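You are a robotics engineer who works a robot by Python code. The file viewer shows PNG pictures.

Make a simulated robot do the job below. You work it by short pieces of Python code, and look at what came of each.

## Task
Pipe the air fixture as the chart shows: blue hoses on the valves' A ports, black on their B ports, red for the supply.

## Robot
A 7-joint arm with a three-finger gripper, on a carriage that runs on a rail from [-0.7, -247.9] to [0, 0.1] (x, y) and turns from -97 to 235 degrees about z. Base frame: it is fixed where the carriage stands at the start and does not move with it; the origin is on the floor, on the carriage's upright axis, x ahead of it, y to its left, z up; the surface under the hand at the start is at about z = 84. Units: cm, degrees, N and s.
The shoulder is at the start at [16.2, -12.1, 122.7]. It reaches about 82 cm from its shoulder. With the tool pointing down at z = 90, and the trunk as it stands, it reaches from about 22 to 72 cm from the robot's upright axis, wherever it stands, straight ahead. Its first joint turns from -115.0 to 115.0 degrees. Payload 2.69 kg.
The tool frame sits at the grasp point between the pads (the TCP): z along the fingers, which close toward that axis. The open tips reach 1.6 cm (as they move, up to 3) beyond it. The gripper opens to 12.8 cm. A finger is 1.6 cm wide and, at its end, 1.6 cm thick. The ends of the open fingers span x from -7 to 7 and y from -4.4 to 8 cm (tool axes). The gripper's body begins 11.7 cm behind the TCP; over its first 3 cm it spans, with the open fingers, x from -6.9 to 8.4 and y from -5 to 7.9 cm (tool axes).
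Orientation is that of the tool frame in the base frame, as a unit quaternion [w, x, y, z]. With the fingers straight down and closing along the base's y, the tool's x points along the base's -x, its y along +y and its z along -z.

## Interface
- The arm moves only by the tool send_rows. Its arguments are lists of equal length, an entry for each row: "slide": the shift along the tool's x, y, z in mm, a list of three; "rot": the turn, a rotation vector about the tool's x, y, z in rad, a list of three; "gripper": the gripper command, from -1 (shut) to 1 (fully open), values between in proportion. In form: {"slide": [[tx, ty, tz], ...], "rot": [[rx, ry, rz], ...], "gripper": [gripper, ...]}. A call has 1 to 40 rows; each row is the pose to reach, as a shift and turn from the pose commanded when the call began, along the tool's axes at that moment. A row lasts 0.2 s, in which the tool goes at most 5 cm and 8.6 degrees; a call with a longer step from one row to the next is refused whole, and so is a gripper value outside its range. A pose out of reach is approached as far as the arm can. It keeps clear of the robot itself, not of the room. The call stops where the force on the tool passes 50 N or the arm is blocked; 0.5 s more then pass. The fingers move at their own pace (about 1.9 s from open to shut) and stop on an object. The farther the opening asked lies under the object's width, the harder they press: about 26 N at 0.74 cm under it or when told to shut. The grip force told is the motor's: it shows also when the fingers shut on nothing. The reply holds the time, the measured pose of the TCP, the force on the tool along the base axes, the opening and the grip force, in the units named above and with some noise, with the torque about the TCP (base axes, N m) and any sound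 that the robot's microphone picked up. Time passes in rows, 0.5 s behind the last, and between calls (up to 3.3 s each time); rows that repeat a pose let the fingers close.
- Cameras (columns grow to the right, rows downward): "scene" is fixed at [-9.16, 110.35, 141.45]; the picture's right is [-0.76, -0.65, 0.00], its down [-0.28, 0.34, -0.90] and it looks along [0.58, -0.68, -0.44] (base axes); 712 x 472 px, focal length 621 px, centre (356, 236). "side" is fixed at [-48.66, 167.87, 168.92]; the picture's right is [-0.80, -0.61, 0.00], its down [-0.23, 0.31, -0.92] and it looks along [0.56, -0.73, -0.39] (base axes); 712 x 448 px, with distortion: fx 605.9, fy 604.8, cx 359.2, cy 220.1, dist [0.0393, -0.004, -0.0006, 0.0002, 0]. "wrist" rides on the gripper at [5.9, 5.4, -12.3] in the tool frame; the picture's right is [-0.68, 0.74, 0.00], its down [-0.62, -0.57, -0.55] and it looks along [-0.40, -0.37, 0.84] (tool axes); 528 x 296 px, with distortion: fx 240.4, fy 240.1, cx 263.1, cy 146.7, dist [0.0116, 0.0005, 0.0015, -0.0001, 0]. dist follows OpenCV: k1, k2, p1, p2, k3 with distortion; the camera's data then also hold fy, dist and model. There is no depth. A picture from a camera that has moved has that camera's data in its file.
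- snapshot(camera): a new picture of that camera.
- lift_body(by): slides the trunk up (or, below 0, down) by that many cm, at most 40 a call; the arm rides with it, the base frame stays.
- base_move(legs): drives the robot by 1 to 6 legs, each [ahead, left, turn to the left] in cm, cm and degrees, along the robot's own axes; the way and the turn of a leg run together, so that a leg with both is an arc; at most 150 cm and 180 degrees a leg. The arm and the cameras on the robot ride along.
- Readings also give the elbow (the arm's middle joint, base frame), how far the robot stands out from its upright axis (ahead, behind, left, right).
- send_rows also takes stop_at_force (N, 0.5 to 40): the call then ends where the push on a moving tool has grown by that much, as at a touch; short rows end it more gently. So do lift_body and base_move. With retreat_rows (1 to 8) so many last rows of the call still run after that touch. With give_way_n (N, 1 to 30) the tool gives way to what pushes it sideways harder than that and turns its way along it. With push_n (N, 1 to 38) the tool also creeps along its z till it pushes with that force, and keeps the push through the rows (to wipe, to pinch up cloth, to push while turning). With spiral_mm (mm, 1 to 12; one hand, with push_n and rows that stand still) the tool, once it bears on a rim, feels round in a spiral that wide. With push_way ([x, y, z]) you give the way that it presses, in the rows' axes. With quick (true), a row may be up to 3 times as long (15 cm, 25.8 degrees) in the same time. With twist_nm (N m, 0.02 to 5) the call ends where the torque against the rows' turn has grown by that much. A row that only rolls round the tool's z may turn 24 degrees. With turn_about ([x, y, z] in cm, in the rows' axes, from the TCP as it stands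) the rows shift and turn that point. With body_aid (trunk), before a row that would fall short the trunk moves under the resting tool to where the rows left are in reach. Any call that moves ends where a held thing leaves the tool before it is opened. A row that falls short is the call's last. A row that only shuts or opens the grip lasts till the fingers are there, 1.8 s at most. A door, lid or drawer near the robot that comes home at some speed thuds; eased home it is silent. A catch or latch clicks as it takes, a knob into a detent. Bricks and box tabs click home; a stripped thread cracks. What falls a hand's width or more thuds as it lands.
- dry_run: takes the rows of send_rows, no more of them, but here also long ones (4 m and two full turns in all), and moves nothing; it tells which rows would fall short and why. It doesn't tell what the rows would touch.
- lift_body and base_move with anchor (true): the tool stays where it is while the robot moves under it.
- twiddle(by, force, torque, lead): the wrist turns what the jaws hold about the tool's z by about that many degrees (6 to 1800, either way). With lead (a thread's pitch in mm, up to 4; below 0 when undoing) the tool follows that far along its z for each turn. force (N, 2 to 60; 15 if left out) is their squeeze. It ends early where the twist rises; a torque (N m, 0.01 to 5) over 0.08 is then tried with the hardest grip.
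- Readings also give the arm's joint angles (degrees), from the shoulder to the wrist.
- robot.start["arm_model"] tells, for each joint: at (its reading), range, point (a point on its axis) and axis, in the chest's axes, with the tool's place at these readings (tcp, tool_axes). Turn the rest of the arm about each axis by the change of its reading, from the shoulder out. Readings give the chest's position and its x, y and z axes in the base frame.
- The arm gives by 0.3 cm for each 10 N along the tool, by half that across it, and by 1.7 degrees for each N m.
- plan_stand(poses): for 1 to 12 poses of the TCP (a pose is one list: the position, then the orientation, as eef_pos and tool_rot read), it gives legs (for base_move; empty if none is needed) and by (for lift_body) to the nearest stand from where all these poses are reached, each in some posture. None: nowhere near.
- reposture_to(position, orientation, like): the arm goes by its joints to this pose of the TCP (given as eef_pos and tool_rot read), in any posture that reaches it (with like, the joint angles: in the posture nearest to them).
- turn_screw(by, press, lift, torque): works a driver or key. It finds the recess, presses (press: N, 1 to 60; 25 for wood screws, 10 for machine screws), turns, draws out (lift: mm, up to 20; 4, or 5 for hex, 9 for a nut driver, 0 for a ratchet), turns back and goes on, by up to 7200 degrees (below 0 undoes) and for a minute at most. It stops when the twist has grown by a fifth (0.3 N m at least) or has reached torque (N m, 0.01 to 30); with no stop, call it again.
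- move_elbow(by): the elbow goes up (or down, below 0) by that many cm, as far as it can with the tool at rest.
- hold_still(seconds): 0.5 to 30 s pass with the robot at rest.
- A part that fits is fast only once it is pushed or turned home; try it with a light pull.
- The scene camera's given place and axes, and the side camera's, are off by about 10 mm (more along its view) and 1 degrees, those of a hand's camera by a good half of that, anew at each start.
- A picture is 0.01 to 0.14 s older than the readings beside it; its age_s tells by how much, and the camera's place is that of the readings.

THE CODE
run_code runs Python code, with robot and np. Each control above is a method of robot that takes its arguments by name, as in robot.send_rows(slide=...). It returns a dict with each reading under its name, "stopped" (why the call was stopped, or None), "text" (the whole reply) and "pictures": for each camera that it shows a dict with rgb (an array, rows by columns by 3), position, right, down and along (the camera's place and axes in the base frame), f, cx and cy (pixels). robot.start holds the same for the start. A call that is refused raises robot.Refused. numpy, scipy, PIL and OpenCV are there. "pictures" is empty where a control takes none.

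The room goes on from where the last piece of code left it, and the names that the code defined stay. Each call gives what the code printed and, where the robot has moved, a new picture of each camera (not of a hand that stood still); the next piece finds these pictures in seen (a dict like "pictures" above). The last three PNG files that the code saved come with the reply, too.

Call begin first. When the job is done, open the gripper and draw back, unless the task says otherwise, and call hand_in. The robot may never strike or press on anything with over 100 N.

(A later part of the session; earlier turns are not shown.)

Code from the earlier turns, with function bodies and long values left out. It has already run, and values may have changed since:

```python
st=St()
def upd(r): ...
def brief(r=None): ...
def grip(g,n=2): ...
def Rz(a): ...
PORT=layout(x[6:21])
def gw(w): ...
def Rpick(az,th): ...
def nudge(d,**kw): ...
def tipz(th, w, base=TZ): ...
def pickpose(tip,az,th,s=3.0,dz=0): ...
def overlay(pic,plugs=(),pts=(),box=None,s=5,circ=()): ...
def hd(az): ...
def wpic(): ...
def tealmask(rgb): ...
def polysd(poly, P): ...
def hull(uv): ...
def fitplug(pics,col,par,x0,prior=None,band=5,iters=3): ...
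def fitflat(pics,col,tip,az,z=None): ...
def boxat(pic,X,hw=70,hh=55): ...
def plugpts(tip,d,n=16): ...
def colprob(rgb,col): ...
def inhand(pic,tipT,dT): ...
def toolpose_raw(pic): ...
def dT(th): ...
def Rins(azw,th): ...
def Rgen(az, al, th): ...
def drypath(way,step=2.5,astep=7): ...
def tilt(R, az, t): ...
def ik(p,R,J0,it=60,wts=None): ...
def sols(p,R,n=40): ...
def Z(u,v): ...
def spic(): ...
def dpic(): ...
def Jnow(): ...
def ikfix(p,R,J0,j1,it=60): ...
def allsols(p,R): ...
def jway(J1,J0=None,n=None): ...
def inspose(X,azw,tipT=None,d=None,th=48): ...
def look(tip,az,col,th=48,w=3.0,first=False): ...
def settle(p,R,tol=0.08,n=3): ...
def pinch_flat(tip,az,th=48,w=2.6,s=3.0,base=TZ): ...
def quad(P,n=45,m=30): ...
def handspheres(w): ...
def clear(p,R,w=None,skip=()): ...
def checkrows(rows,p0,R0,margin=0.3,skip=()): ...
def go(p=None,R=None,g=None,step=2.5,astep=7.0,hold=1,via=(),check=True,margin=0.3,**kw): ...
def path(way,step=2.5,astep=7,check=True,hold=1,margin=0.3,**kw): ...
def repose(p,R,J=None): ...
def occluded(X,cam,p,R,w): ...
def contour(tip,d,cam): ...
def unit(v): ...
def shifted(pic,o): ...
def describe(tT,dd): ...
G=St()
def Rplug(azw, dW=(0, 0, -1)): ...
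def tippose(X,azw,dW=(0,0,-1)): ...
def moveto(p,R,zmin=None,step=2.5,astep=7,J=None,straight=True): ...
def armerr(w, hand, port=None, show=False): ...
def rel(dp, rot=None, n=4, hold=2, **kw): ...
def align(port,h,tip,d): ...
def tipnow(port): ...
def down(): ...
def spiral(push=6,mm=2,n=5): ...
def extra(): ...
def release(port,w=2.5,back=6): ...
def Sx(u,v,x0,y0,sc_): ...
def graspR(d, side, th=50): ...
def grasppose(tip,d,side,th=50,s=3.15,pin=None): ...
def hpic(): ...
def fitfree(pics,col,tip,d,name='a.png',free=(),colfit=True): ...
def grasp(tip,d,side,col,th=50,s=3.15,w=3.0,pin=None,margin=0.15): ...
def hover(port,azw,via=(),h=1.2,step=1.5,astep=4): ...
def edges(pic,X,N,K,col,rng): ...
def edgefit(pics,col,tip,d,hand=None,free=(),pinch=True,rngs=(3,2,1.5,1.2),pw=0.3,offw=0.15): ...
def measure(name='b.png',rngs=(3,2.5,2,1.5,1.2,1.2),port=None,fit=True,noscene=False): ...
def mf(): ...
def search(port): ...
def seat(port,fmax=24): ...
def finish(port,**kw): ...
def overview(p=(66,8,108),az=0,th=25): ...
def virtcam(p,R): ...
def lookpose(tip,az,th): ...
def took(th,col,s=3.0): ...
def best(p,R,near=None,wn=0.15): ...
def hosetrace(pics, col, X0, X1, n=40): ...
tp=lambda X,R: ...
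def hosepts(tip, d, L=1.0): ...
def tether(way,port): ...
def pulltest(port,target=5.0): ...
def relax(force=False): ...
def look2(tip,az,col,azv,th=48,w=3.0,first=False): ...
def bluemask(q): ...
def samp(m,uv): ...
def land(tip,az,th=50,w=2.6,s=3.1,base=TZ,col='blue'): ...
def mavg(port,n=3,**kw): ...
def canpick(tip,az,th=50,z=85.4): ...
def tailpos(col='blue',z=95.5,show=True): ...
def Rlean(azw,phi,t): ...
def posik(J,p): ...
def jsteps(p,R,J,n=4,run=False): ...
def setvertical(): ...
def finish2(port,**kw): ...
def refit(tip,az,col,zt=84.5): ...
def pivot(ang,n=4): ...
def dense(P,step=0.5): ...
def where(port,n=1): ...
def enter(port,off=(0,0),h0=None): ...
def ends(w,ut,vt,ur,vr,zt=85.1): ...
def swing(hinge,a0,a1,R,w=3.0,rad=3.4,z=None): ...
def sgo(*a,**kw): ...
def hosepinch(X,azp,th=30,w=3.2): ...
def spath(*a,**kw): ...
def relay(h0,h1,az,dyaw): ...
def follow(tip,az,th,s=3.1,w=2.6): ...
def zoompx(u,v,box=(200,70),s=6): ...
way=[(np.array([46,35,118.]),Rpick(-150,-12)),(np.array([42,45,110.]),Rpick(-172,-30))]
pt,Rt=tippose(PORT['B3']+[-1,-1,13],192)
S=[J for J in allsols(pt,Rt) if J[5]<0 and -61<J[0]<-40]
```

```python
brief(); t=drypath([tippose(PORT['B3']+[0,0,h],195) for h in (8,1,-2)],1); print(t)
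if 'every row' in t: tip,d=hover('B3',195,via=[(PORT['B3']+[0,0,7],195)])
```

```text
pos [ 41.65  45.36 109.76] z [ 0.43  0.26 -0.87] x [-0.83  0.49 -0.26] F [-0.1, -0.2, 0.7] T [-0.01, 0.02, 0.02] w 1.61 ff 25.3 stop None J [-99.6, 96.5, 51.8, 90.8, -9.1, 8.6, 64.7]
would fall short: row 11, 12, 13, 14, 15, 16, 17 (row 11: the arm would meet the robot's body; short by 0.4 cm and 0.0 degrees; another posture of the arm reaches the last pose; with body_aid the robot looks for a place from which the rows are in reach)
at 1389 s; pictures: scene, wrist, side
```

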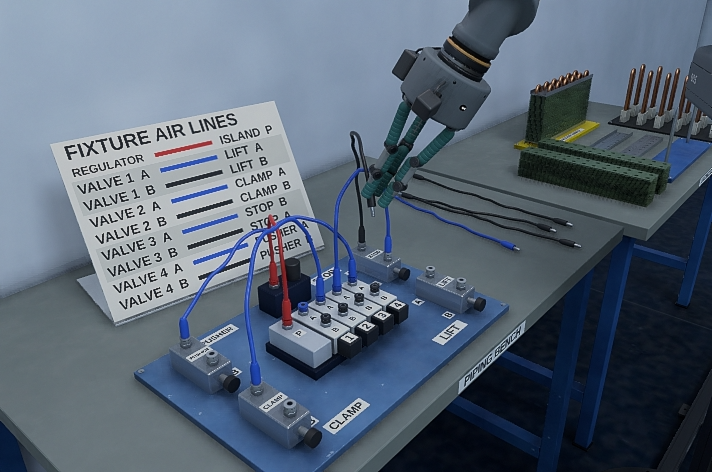

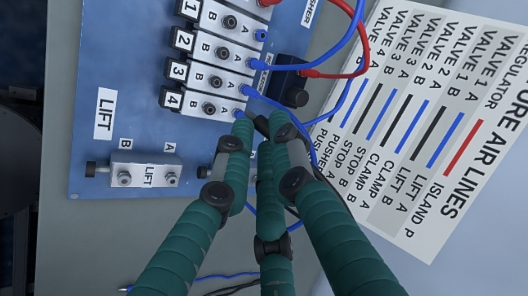

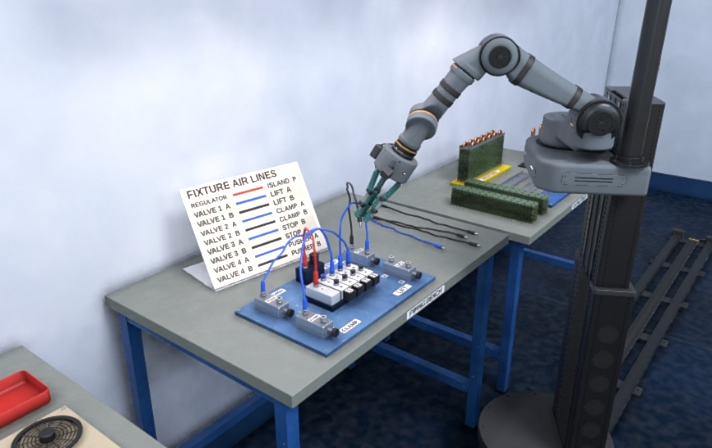

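```python
def options(pt,Rt):
    out=[]
    for J in allsols(pt,Rt):
        wy=jway(J); P_=np.array([a for a,b in wy]); out.append((J,P_)); print(np.round(J),'range',P_.min(0).round(),P_.max(0).round())
    return out
pt,Rt=np.array([42,45.3,110.]),Rpick(-168,-36); O=options(pt,Rt)
for a in (180,185,205): print(a,drypath([tippose(PORT['B3']+[0,0,h],a) for h in (8,1,-2)],1)[:120])
```

```text
[-75.  62.  45. 114.  67. -24.   4.] range [ 41.  45. 110.] [ 42.  50. 110.]
[-60.  43.  42. 123.  61. -29.  17.] range [ 41.  45. 110.] [ 42.  51. 110.]
[-45.  21.  40. 129.  64. -33.  23.] range [ 40.  45. 110.] [ 42.  52. 110.]
[-30.  -2.  40. 131.  72. -36.  25.] range [ 40.  45. 110.] [ 42.  55. 110.]
[-15. -25.  40. 128.  84. -36.  20.] range [ 40.  45. 110.] [ 42.  57. 110.]
[  0. -46.  42. 122.  98. -37.  12.] range [ 41.  45. 110.] [ 42.  60. 111.]
[ 15. -65.  46. 112. -88.  39. 160.] range [ 39.  45. 107.] [ 42.  53. 110.]
[ 15. -65.  46. 112. 112. -39.   1.] range [ 42.  45. 110.] [ 45.  62. 112.]
[ 30. -82.  50. 100. -78.  43. 147.] range [ 41.  45. 107.] [ 44.  55. 110.]
[ 30. -82.  50. 100. 125. -43. -11.] range [ 42.  45. 110.] [ 49.  64. 113.]
[ 45. -97.  56.  85. -70.  48. 133.] range [ 42.  45. 107.] [ 46.  56. 110.]
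[ 45. -97.  56.  85. 136. -48. -22.] range [ 42.  45. 110.] [ 53.  66. 115.]
[  60. -111.   63.   68.  -63.   55.  119.] range [ 42.  45. 107.] [ 50.  57. 110.]
[  60. -111.   63.   68.  146.  -55.  -32.] range [ 42.  45. 110.] [ 59.  67. 117.]
[  75. -124.   73.   45.  -59.   64.  102.] range [ 42.  45. 108.] [ 54.  58. 110.]
[  75. -124.   73.   45.  156.  -64.  -43.] range [ 42.  45. 110.] [ 65.  67. 120.]
180 every row is in reach
185 every row is in reach
205 would fall short: row 4, 5, 6, 7, 8, 9, 10, 11, 12, 13, 14, 15, 16, 17 (row 4: the arm would meet the robot's body; shor
at 1389 s; pictures: scene, wrist, side
```

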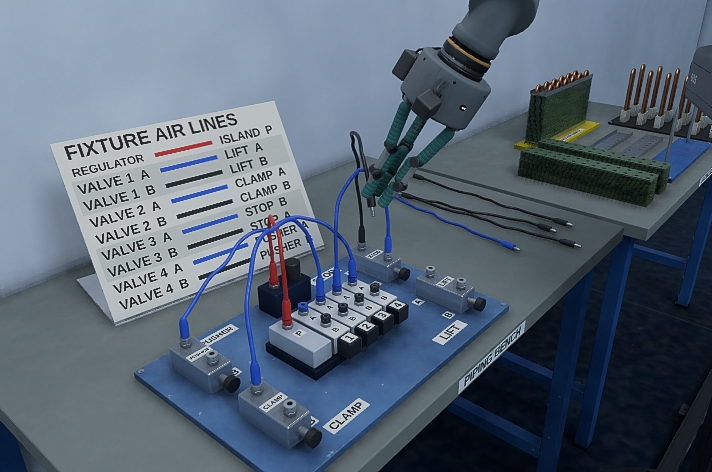

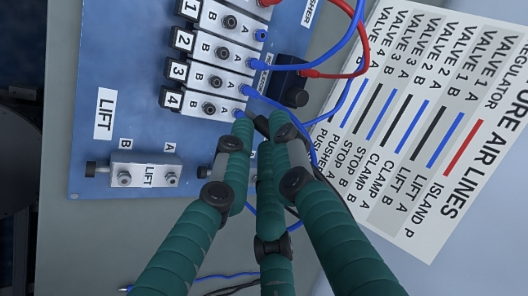

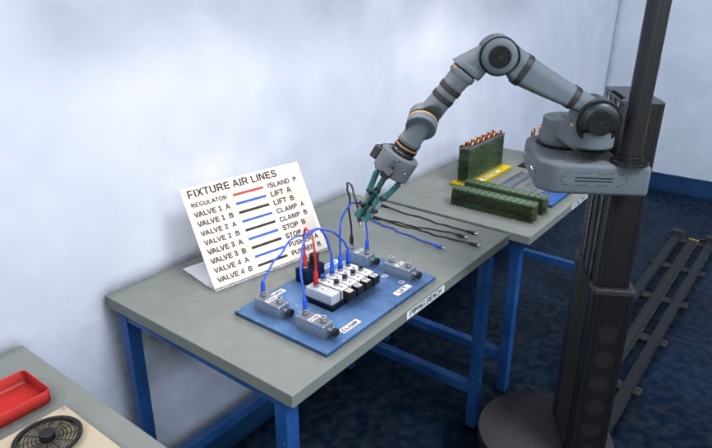

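```python
for J,P_ in (O[2],O[1]):
    try: repose(pt,Rt,J); break
    except Exception as e: print('refused',e)
brief(); t=drypath([tippose(PORT['B3']+[0,0,h],184) for h in (8,1,-2)],1); print(t)
if 'every row' in t: tip,d=hover('B3',184,via=[(PORT['B3']+[0,0,7],184)])
```

```text
refused it found no way there; nothing moved
refused it found no way there; nothing moved
pos [ 41.65  45.36 109.76] z [ 0.43  0.26 -0.87] x [-0.83  0.49 -0.26] F [-0.1, -0.2, 0.7] T [-0.01, 0.02, 0.02] w 1.61 ff 25.3 stop None J [-99.6, 96.5, 51.8, 90.8, -9.1, 8.6, 64.7]
every row is in reach
seated clearance [(0.52, 'B3'), (0.78, 'island'), (1.65, 'B2')]
pos [42.32 47.06 96.95] z [ 0.72  0.05 -0.7 ] x [-0.65  0.41 -0.64] F [-0.7, 0.7, -0.4] T [-0.02, 0.01, -0.03] w 1.61 ff 25.6 stop None J [-111.0, 93.2, 82.6, 66.1, -108.0, 35.2, 152.7]
th 42.4 yaw -2.6 tip(sym) [-0.14  1.53  4.93]  s 3.19  cross z 2.78 x 0.00 | scene off [-0.02 -0.07] | arm err [-0.    0.03 -0.03] ['A1', 'B2', 'B3'] | d [-0.03  0.01 -1.  ] | tip [-0.04  0.1   1.12]
at 1392 s; pictures: scene, wrist, side, b.png
```

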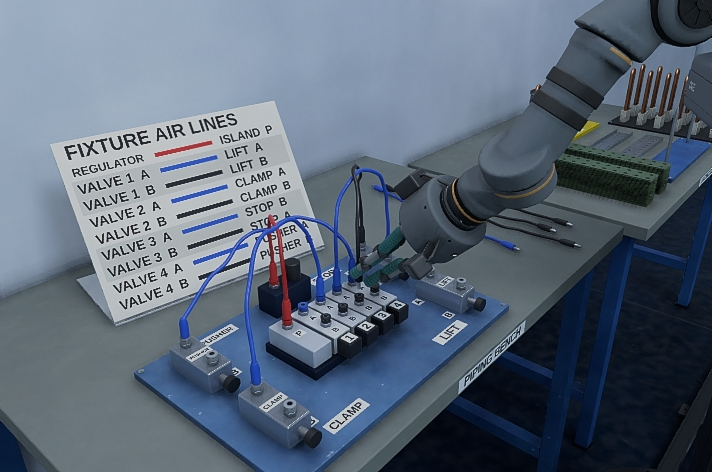

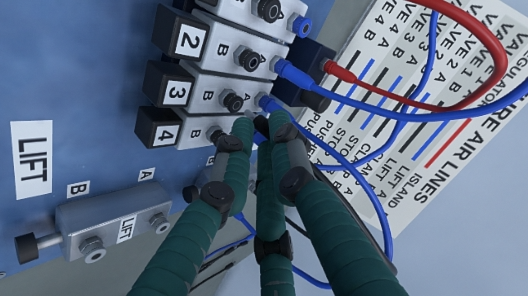

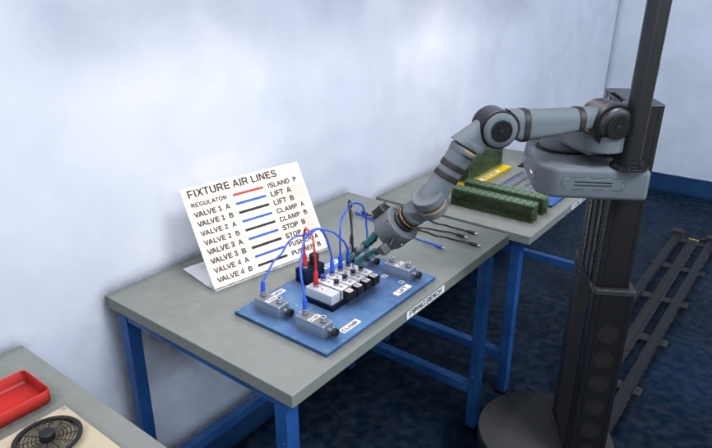

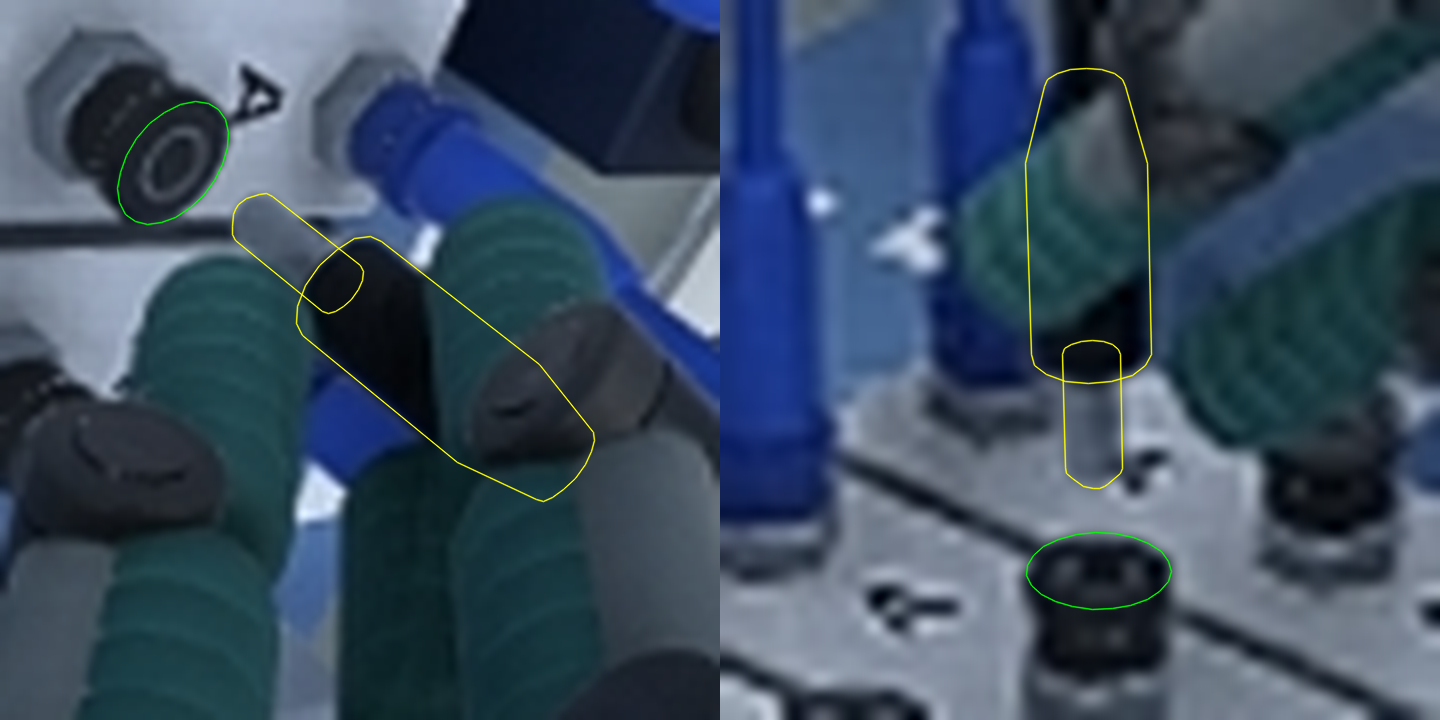

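```python
G.h0=0.35
align('B3',0.9,tip,d); tip,d=measure(port='B3'); brief(); print(drypath([(st.p-[0,0,3],st.R),(st.p-[0,0,2.4]-6*st.R[:,2],st.R)],0.5))
ok=finish('B3',w=2.5)
```

```text
th 42.4 yaw -2.6 tip(sym) [-0.14  1.54  4.94]  s 3.20  cross z 2.79 x 0.01 | scene off [-0.02 -0.05] | arm err [-0.06  0.01  0.02] ['A1', 'B2', 'B3'] | d [-0. -0. -1.] | tip [ 0.02 -0.03  0.84]
pos [42.18 46.98 96.53] z [ 0.74  0.05 -0.67] x [-0.63  0.41 -0.66] F [0.0, 0.2, 0.7] T [-0.04, 0.0, 0.02] w 1.61 ff 25.7 stop None J [-112.2, 93.6, 84.3, 64.6, -109.8, 37.5, 153.3]
every row is in reach
aligned [ 0.01 -0.04  0.45] ['A1', 'B1', 'B2']
  [0.01 0.03 0.2 ] [ 0.14  0.22 -0.39] ['A1', 'B1', 'B2']
  [-0.02  0.03  0.  ] [ 0.15  0.16 -0.15] ['A1', 'B1', 'B2', 'LB']
  [ 0.05 -0.07 -0.15] [-0.33  0.   -0.1 ] ['A1', 'B1', 'B2', 'LB']
  [ 0.01 -0.   -0.32] [0.74 0.   0.25] ['A1', 'B1', 'B2', 'LB']
  [ 0.03 -0.01 -0.43] [ 0.17 -0.04  2.39] ['A1', 'B1', 'B2', 'LB']
in at (0, 0)
  [ 0.02 -0.01 -0.51] [-0.38 -0.43  4.66] 1.61 []
  [ 0.02 -0.   -0.8 ] [ 0.22 -0.59  4.24] 1.61 []
  [ 0.02 -0.   -0.88] [-0.62 -0.42  6.02] 1.61 []
  [ 0.04  0.01 -0.93] [-0.63 -0.72  8.56] 1.61 []
  [ 0.04  0.06 -1.  ] [-0.96 -0.85 11.19] 1.61 []
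  [ 0.07  0.09 -1.07] [-0.17 -0.29 13.12] 1.61 []
  [ 0.13  0.12 -1.14] [-0.93 -0.1  15.88] 1.61 []
  [ 0.    0.09 -1.5 ] [ 0.5   0.08 12.7 ] 1.61 ['heard: snap']
th 42.4 yaw -2.6 tip(sym) [-0.14  1.54  4.94]  s 3.20  cross z 2.79 x 0.01 | scene off [0. 0.] | arm err [ 0.    0.01 -0.06] ['A1', 'B1', 'B2'] | d [ 0.02  0.01 -1.  ] | tip [ 0.    0.09 -1.51]
unloaded [ 0.03  0.08 -1.54] [1.01 0.54 3.16]
pull [-0.    0.06 -1.54] [-1.08 -0.14 -8.06] []
holds True
open 2.49 [-0.67, -0.45, -0.77] []
pos [37.76 46.8  98.01] z [ 0.74  0.05 -0.68] x [-0.63  0.41 -0.66] F [-1.3, -0.7, -0.4] T [-0.02, 0.02, 0.0] w 2.49 ff 0.1 stop None J [-113.3, 90.3, 79.2, 77.2, -117.2, 41.9, 164.5]
at 1414 s; pictures: scene, wrist, side, b.png
```

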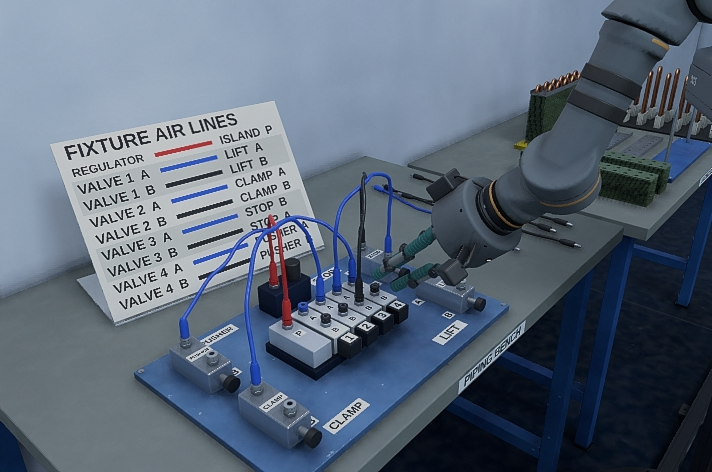

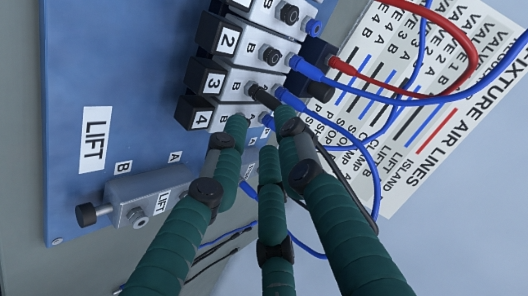

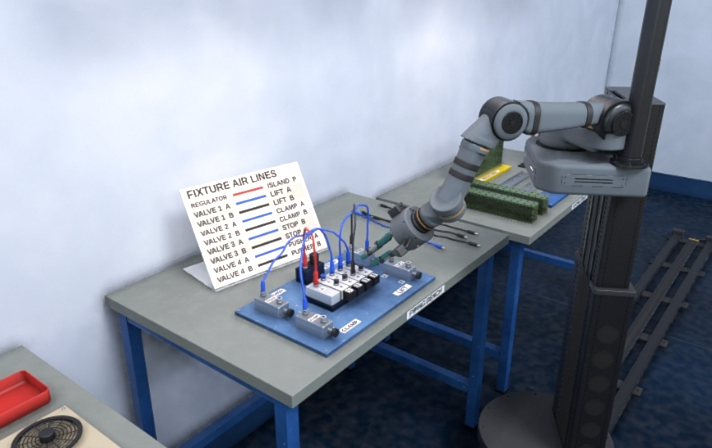

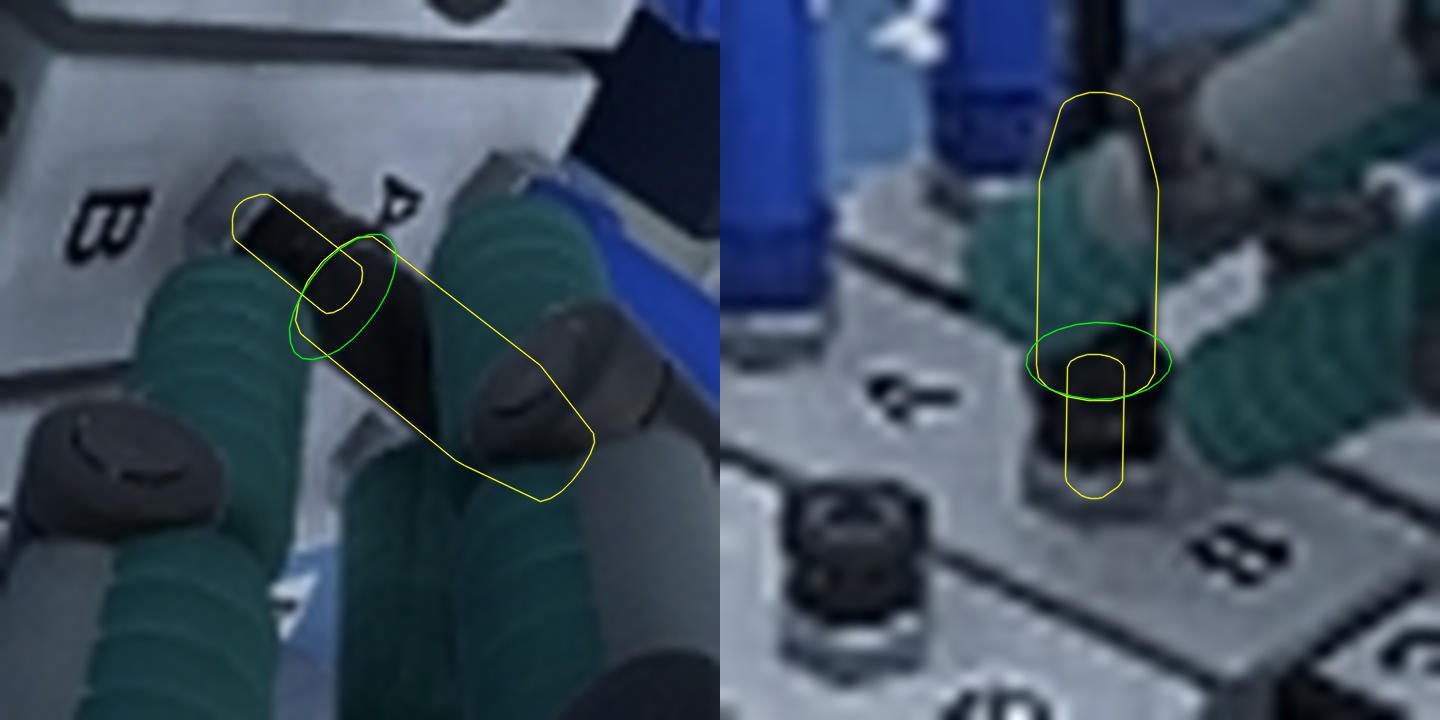

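```python
st.g=gw(3)
way=[(st.p+[-1,-2,9],Rpick(-172,-30)),(np.array([40,30,116.]),Rpick(-172,-5)),(np.array([44,10,108.]),Rpick(175,25))]
print(drypath(way)); spath(way,step=2.5,astep=6); brief()
tip,az=look(np.array([38.25,6.35,84.5]),173,'blue',th=51); brief()
```

```text
every row is in reach
pos [ 44.04  10.07 108.18] z [-0.42  0.04 -0.91] x [-0.74  0.57  0.37] F [0.3, -0.2, -0.2] T [0.05, -0.01, 0.02] w 2.95 ff 0.0 stop None J [17.0, 9.6, 44.0, 111.1, -10.7, 58.2, 19.5]
plug [38.4  6.5 84.5] 170.8 0.25
pos [41.56  2.87 91.12] z [-0.77  0.09 -0.63] x [-0.48  0.56  0.67] F [-0.3, -0.8, 0.2] T [0.04, -0.03, -0.02] w 2.95 ff 0.1 stop None J [31.0, 3.0, 99.5, 50.3, -27.1, 97.8, 1.9]
at 1421 s; pictures: scene, wrist, side, a.png
```

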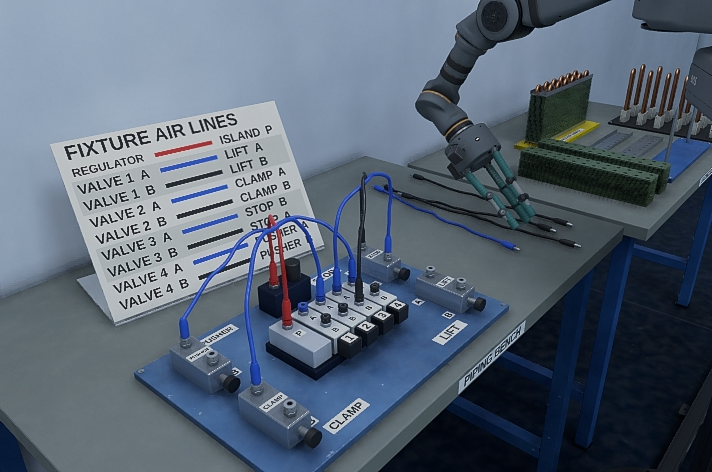

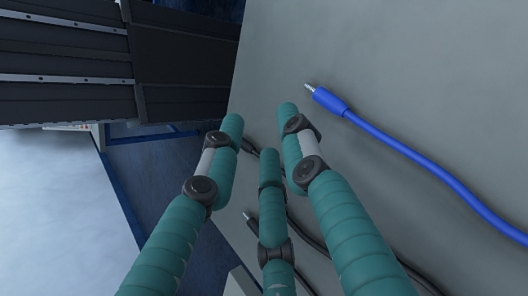

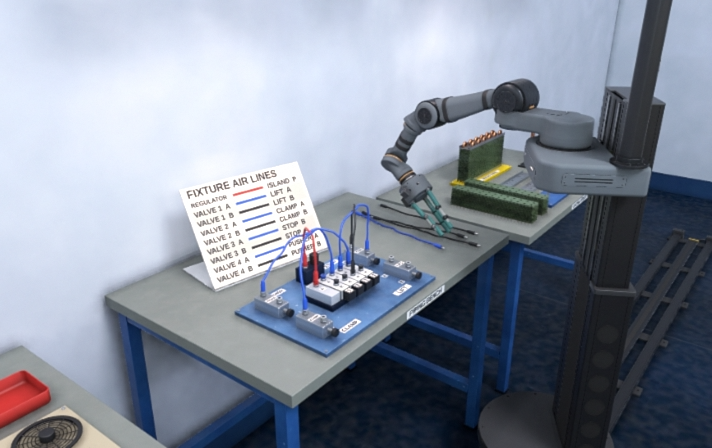

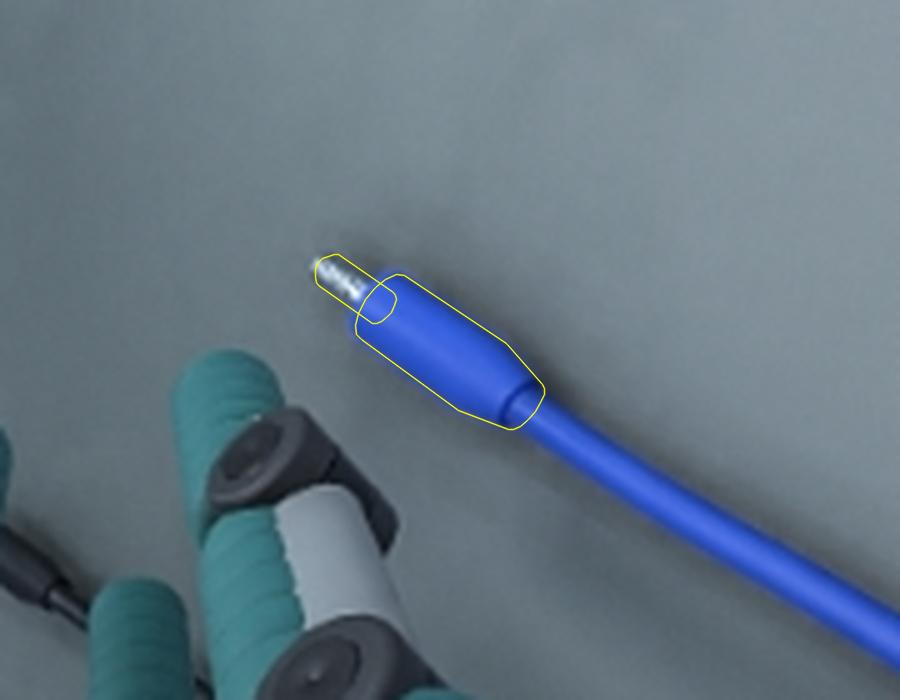

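```python
ok=pinch_flat(tip+0.15*hd(az),az,th=51,w=2.6,s=3.1); print(ok)
if ok:
    took(51,'blue',3.1)
    sgo(st.p+[1,1,7],step=1.5,hold=2,check=False)
    for a in (165,180,200,220,240):
        way=[(np.array([45,12,103.]),Rpick(175,15)),(np.array([44,22,104.]),Rlean(a,-30,20)),tippose(PORT['LA']+[0,0,4],a),tippose(PORT['LA']+[0,0,-1.8],a)]
        print(a,clear(*way[-1])[:3],drypath(way,2,5)[:170])
```

```text
touch at [42.83  5.95 87.83] expected [43.03  5.75] 87.19
HIGH touch
False
at 1426 s; pictures: scene, wrist, side
```

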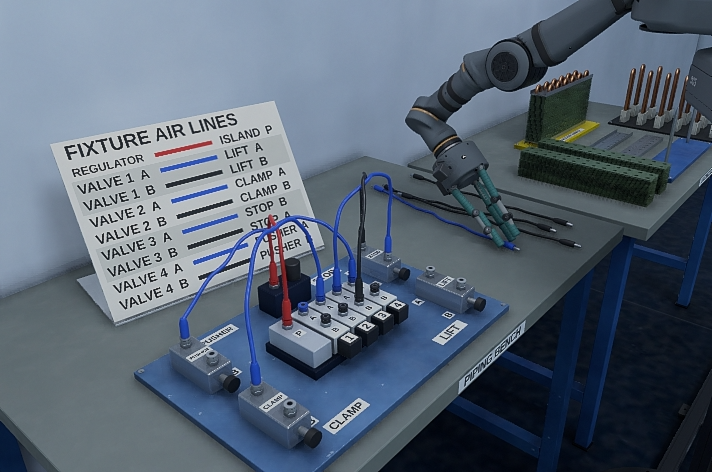

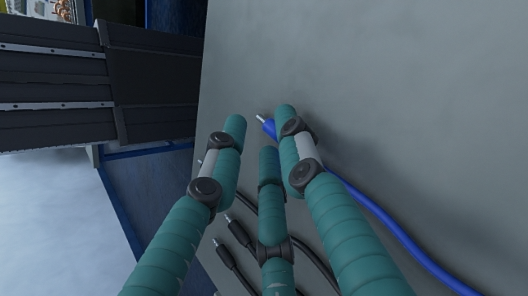

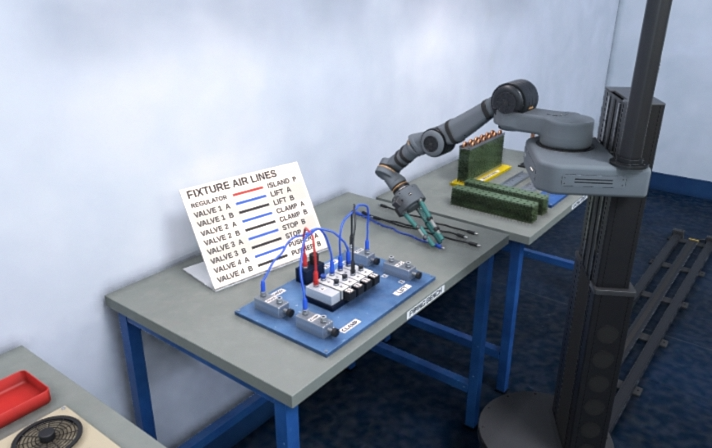

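```python
brief(); print(st.r['text'][:300])
go(st.p+[0,0,3],step=1,check=False); upd(robot.lift_body(by=-9,anchor=True)); brief()
ok=pinch_flat(tip+0.15*hd(az),az,th=51,w=2.6,s=3.1); print(ok)
if ok:
    took(51,'blue',3.1)
    sgo(st.p+[1,1,7],step=1.5,hold=2,check=False)
    for a in (165,180,200,220,240):
        way=[(np.array([45,12,103.]),Rpick(175,15)),(np.array([44,22,104.]),Rlean(a,-30,20)),tippose(PORT['LA']+[0,0,4],a),tippose(PORT['LA']+[0,0,-1.8],a)]
        print(a,clear(*way[-1])[:3],drypath(way,2,5)[:170])
```

```text
pos [42.83  5.95 87.83] z [-0.76  0.13 -0.63] x [-0.46  0.58  0.67] F [0.1, 0.2, 0.3] T [0.03, 0.05, 0.01] w 2.57 ff 0.0 stop None J [29.0, 2.9, 116.5, 17.2, -34.1, 119.3, -4.8]
time_s: 1426.0
eef_pos: [42.83, 5.95, 87.83]
tool_rot: [-0.422, 0.305, 0.851, -0.075]
wrist_force: [0.1, 0.2, 0.3]
torque: [0.03, 0.05, 0.01]
width: 2.57
finger_force: 0.0
joint angles: [29.0, 2.9, 116.5, 17.2, -34.1, 119.3, -4.8]
elbow: [44.99, 3.01, 119.09]
out of reach, approached as far as the a
pos [42.88  5.89 90.64] z [-0.76  0.13 -0.63] x [-0.46  0.58  0.67] F [-0.9, -0.4, -0.9] T [0.0, -0.01, 0.04] w 2.57 ff 0.0 stop None J [2.2, 38.6, 86.1, 56.4, -34.5, 107.1, -4.7]
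STOPPED stopped in row 7: the force on the tool changed by as much as was asked; the commanded pose now lies on the row's line, as far along as the tool got
touch at [42.85  5.64 87.4 ] expected [43.03  5.75] 87.19
pos [42.91  5.85 87.15] z [-0.77  0.13 -0.63] x [-0.46  0.58  0.67] F [0.8, -0.5, -1.4] T [0.0, -0.01, -0.01] w 1.63 ff 25.5 stop None J [6.5, 32.9, 93.4, 49.1, -33.9, 107.2, -4.0]
True
165 [(0.74, 'LA'), (0.82, 'cylL'), (1.27, 'LB')] every row is in reach
180 [(0.74, 'LA'), (0.82, 'cylL'), (1.01, 'LB')] every row is in reach
200 [(0.74, 'LA'), (0.82, 'cylL'), (1.49, 'LB')] every row is in reach
220 [(0.74, 'LA'), (0.82, 'cylL'), (2.68, 'LB')] every row is in reach
240 [(0.74, 'LA'), (0.83, 'cylL'), (3.41, 'LB')] every row is in reach
at 1438 s; pictures: scene, wrist, side, b.png
```

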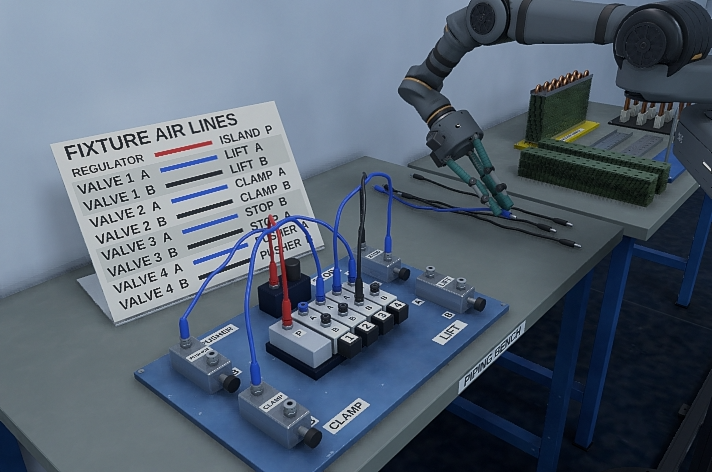

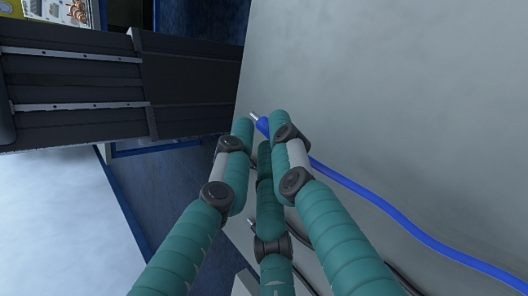

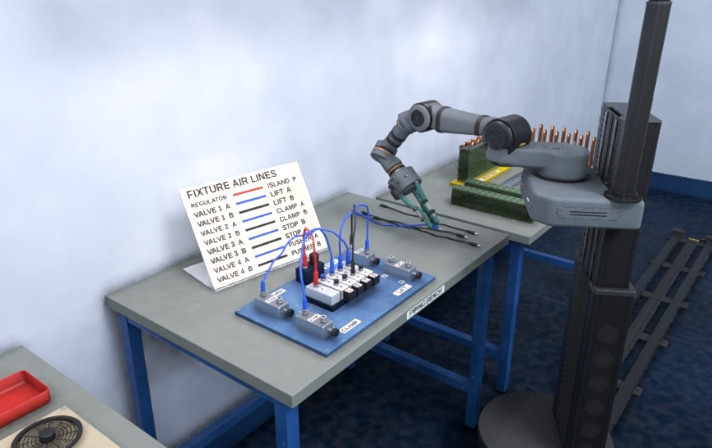

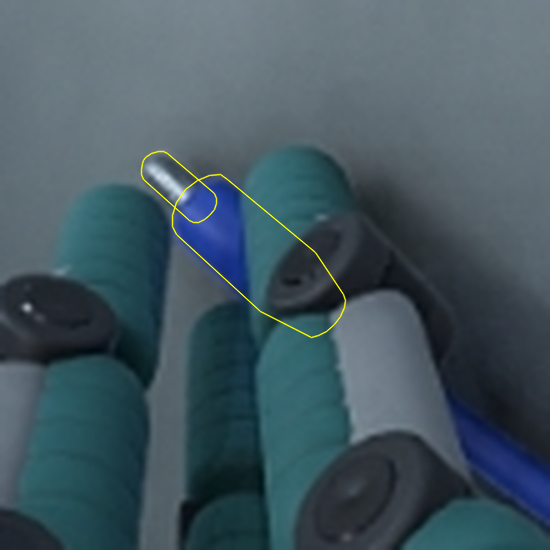

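```python
a=200
way=[(np.array([45,12,103.]),Rpick(175,15)),(np.array([43,22,103.]),Rlean(a,-30,20)),tippose(PORT['LA']+[0,0,5],a)]
spath(way,step=1.2,astep=4); brief()
tip,d=hover('LA',a)
```

```text
pos [ 39.84  31.3  100.13] z [ 0.59  0.22 -0.77] x [-0.8   0.24 -0.54] F [-0.3, 0.5, 0.5] T [-0.01, 0.03, -0.01] w 1.56 ff 25.3 stop None J [-77.4, 89.9, 48.4, 139.6, 163.6, 55.0, -164.6]
seated clearance [(0.78, 'LA'), (1.02, 'cylL'), (1.64, 'LB')]
pos [39.77 31.3  96.43] z [ 0.6   0.21 -0.77] x [-0.8   0.24 -0.55] F [-0.2, -0.4, -0.4] T [0.03, 0.02, 0.0] w 1.56 ff 25.7 stop None J [-78.9, 91.2, 54.3, 136.7, 163.2, 58.7, -166.3]
th 49.8 yaw -0.3 tip(sym) [-0.02  1.11  5.16]  s 2.99  cross z 2.87 x 0.00 | scene off [-0.04 -0.05] | arm err [-0.02  0.18  0.01] ['LA', 'LB'] | d [-0.02 -0.   -1.  ] | tip [-0.04  0.12  1.39]
at 1448 s; pictures: scene, wrist, side, b.png
```

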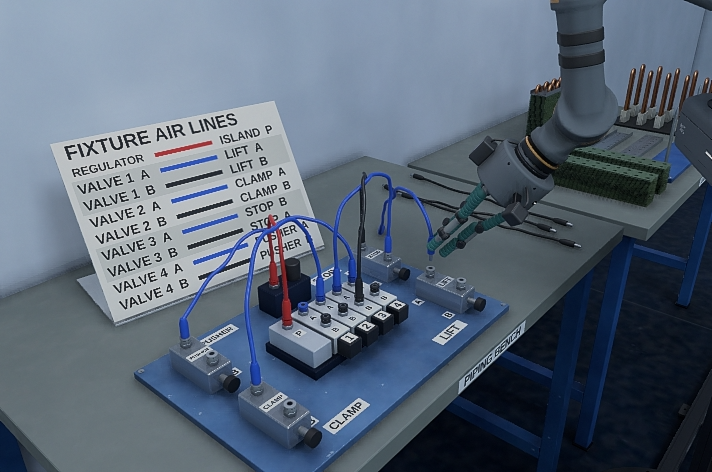

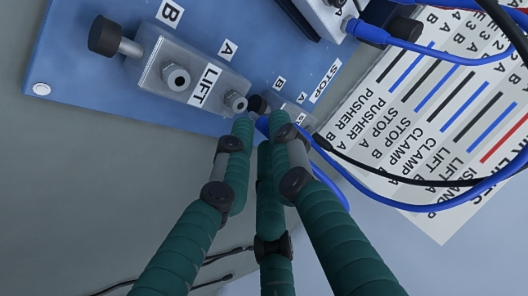

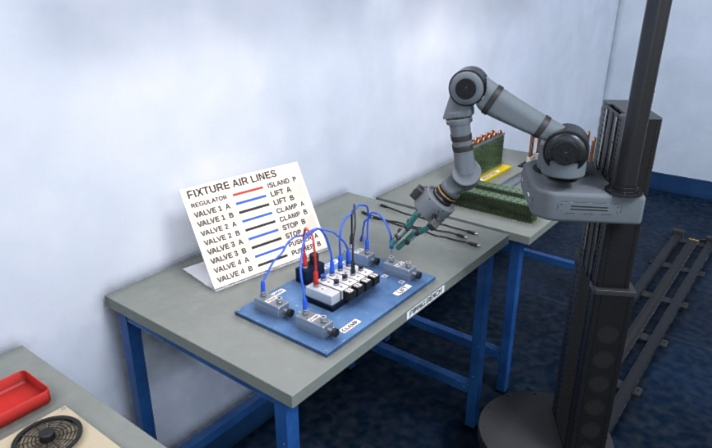

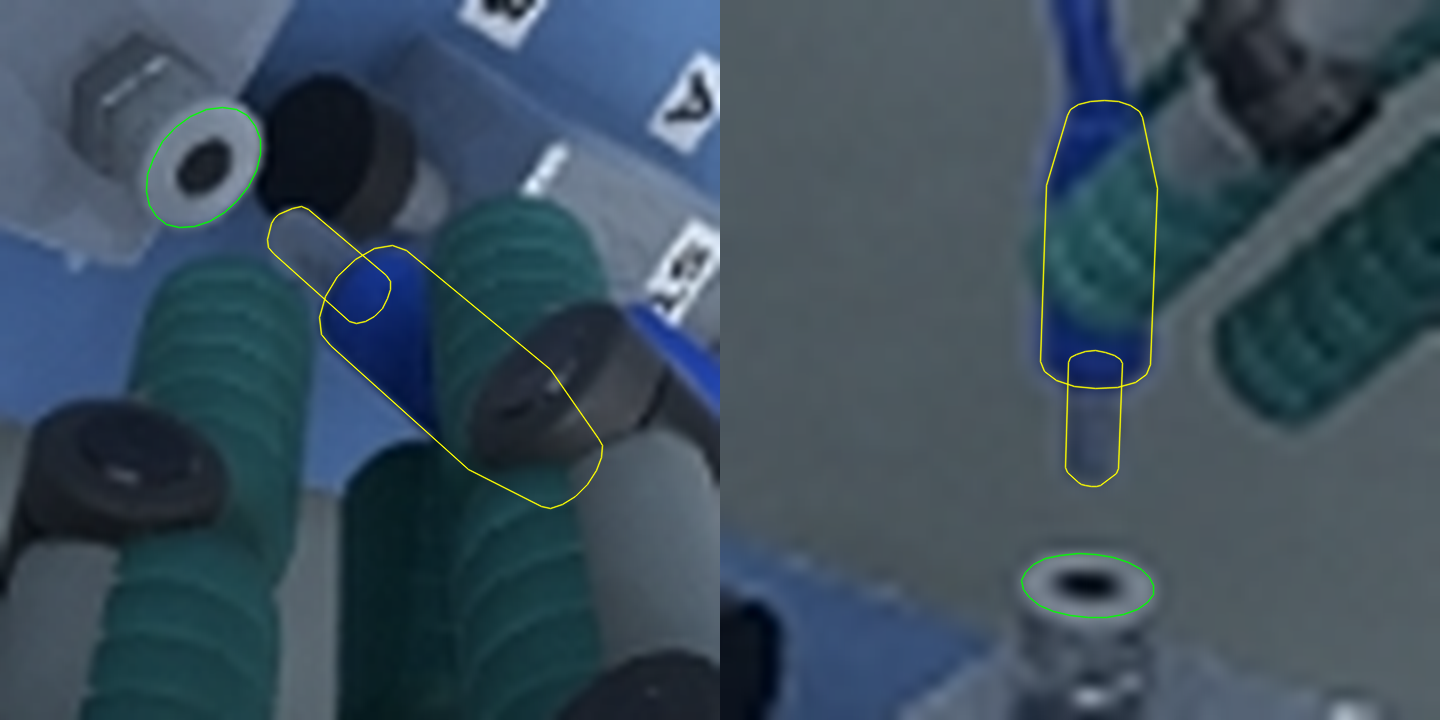

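```python
G.h0=0.45
align('LA',0.9,tip,d); tip,d=measure(port='LA'); brief(); t=drypath([(st.p-[0,0,3],st.R),(st.p-[0,0,2.4]-5*st.R[:,2],st.R)],0.5); print(t)
if 'every row' in t: ok=finish('LA',w=2.5,back=5)
```

```text
th 49.0 yaw -0.9 tip(sym) [-0.05  1.14  5.09]  s 2.98  cross z 2.85 x -0.00 | scene off [-0.04 -0.07] | arm err [-0.    0.06  0.12] ['LA', 'LB'] | d [-0.03  0.   -1.  ] | tip [-0.08  0.02  0.91]
pos [39.87 31.18 95.95] z [ 0.6   0.21 -0.77] x [-0.8   0.24 -0.55] F [-0.3, -0.5, -0.1] T [0.02, 0.04, 0.0] w 1.56 ff 25.8 stop None J [-79.0, 91.4, 55.4, 136.2, 162.8, 59.5, -166.6]
every row is in reach
aligned [0.02 0.01 0.38] ['LB']
  [-0.05  0.04  0.38] [ 0.31 -0.23 -0.11] ['LA', 'LB']
  [-0.05  0.04  0.2 ] [-0.29  0.26 -0.42] ['LB']
  [ 0.09 -0.07 -0.13] [-0.21  0.03 -0.33] ['LB']
  [-0.07  0.03 -0.19] [-0.06  0.09 -0.05] ['LB']
  [ 0.07 -0.02 -0.4 ] [0.18 0.4  1.17] ['LB']
  [ 0.02  0.03 -0.44] [0.4  0.08 3.85] ['LB']
in at (0, 0)
  [ 0.09 -0.05 -0.65] [0.52 0.89 5.62] 1.57 []
  [-0.01  0.   -0.73] [-0.24  0.62  4.76] 1.57 []
  [ 0.18  0.   -0.9 ] [ 0.02 -0.01  8.15] 1.57 []
  [ 0.21 -0.03 -1.04] [-0.53  0.3  10.94] 1.48 []
  [-0.41 -0.04 -1.61] [-3.96 -2.    3.07] 0.28 []
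  [-0.39 -0.08 -1.86] [-3.27 -1.69  1.49] 0.28 []
th 49.0 yaw -0.9 tip(sym) [-0.05  1.14  5.09]  s 2.98  cross z 2.85 x -0.00 | scene off [0. 0.] | arm err [-0.01  0.07 -0.03] ['LB'] | d [-0.04 -0.   -1.  ] | tip [-0.39 -0.08 -1.86]
NO SNAP
at 1468 s; pictures: scene, wrist, side, b.png
```

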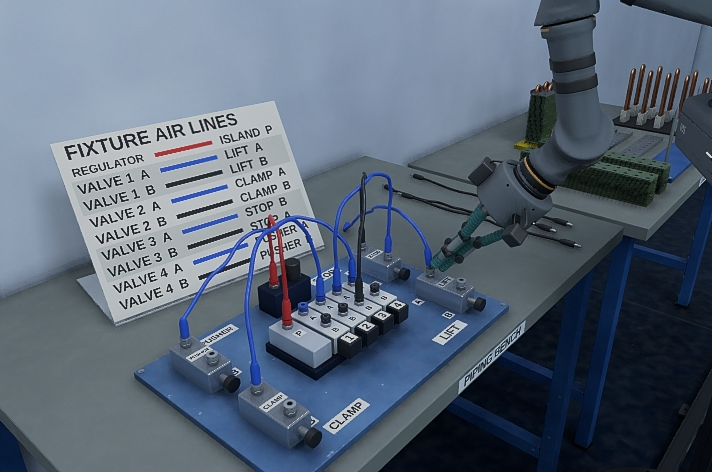

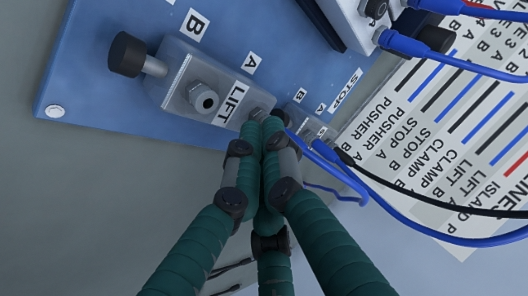

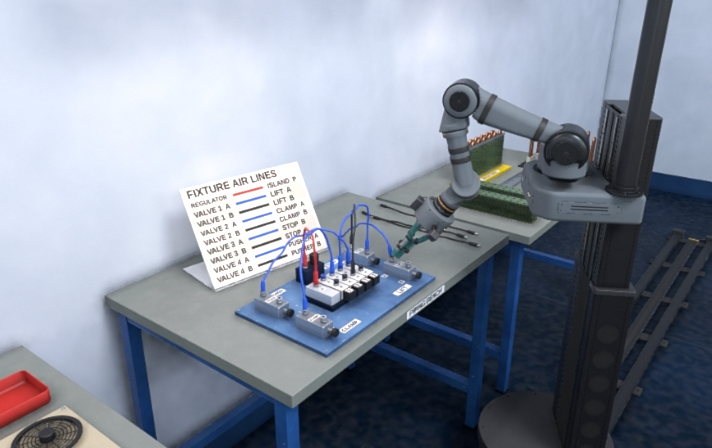

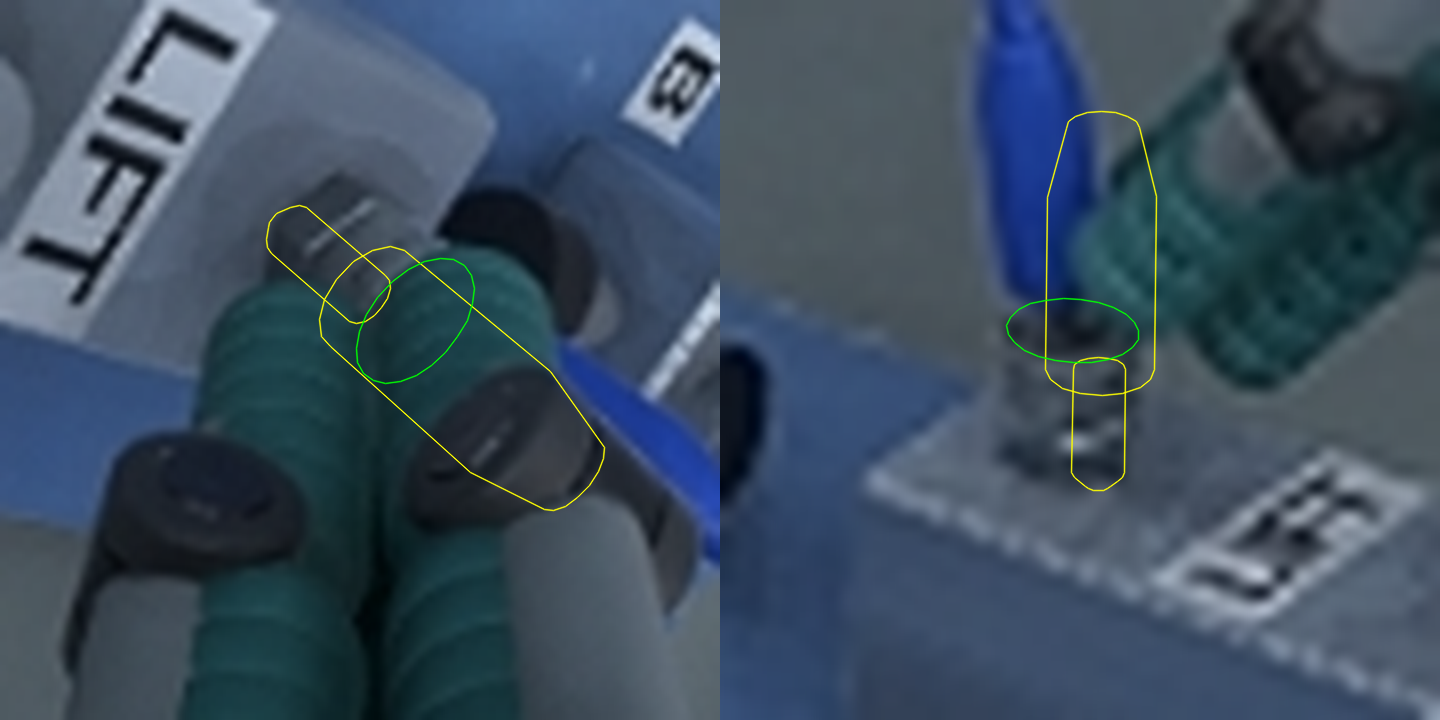

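```python
go(st.p-1.0*hd(20)+[0,0,1.2],step=0.4,check=False); grip(gw(3),3); go(st.p-1.5*st.R[:,2],step=0.5,check=False,hold=2); brief()
w=wpic(); s=spic(); w['hand']=(*toolpose_raw(w),st.r['width']); s['hand']=w['hand']
tip,d=fitfree([w,s],'blue',PORT['LA']-[0,0,0.8],np.array([0,0,-1.]),colfit=False); print(tip-PORT['LA'])
```

```text
STOPPED stopped in row 3: the held thing left the tool; the commanded pose is now the measured one
pos [38.71 30.64 94.67] z [ 0.59  0.21 -0.78] x [-0.8   0.24 -0.55] F [-0.7, 0.1, 0.3] T [0.03, 0.06, -0.01] w 3.0 ff 0.0 stop None J [-80.4, 92.9, 58.3, 137.0, 161.6, 63.7, -168.3]
plug [42.13 31.97 89.62] [-0.15 -0.02 -0.99] incl 81 az -173
[ 0.   -0.11 -0.75]
at 1472 s; pictures: scene, wrist, side, a.png
```

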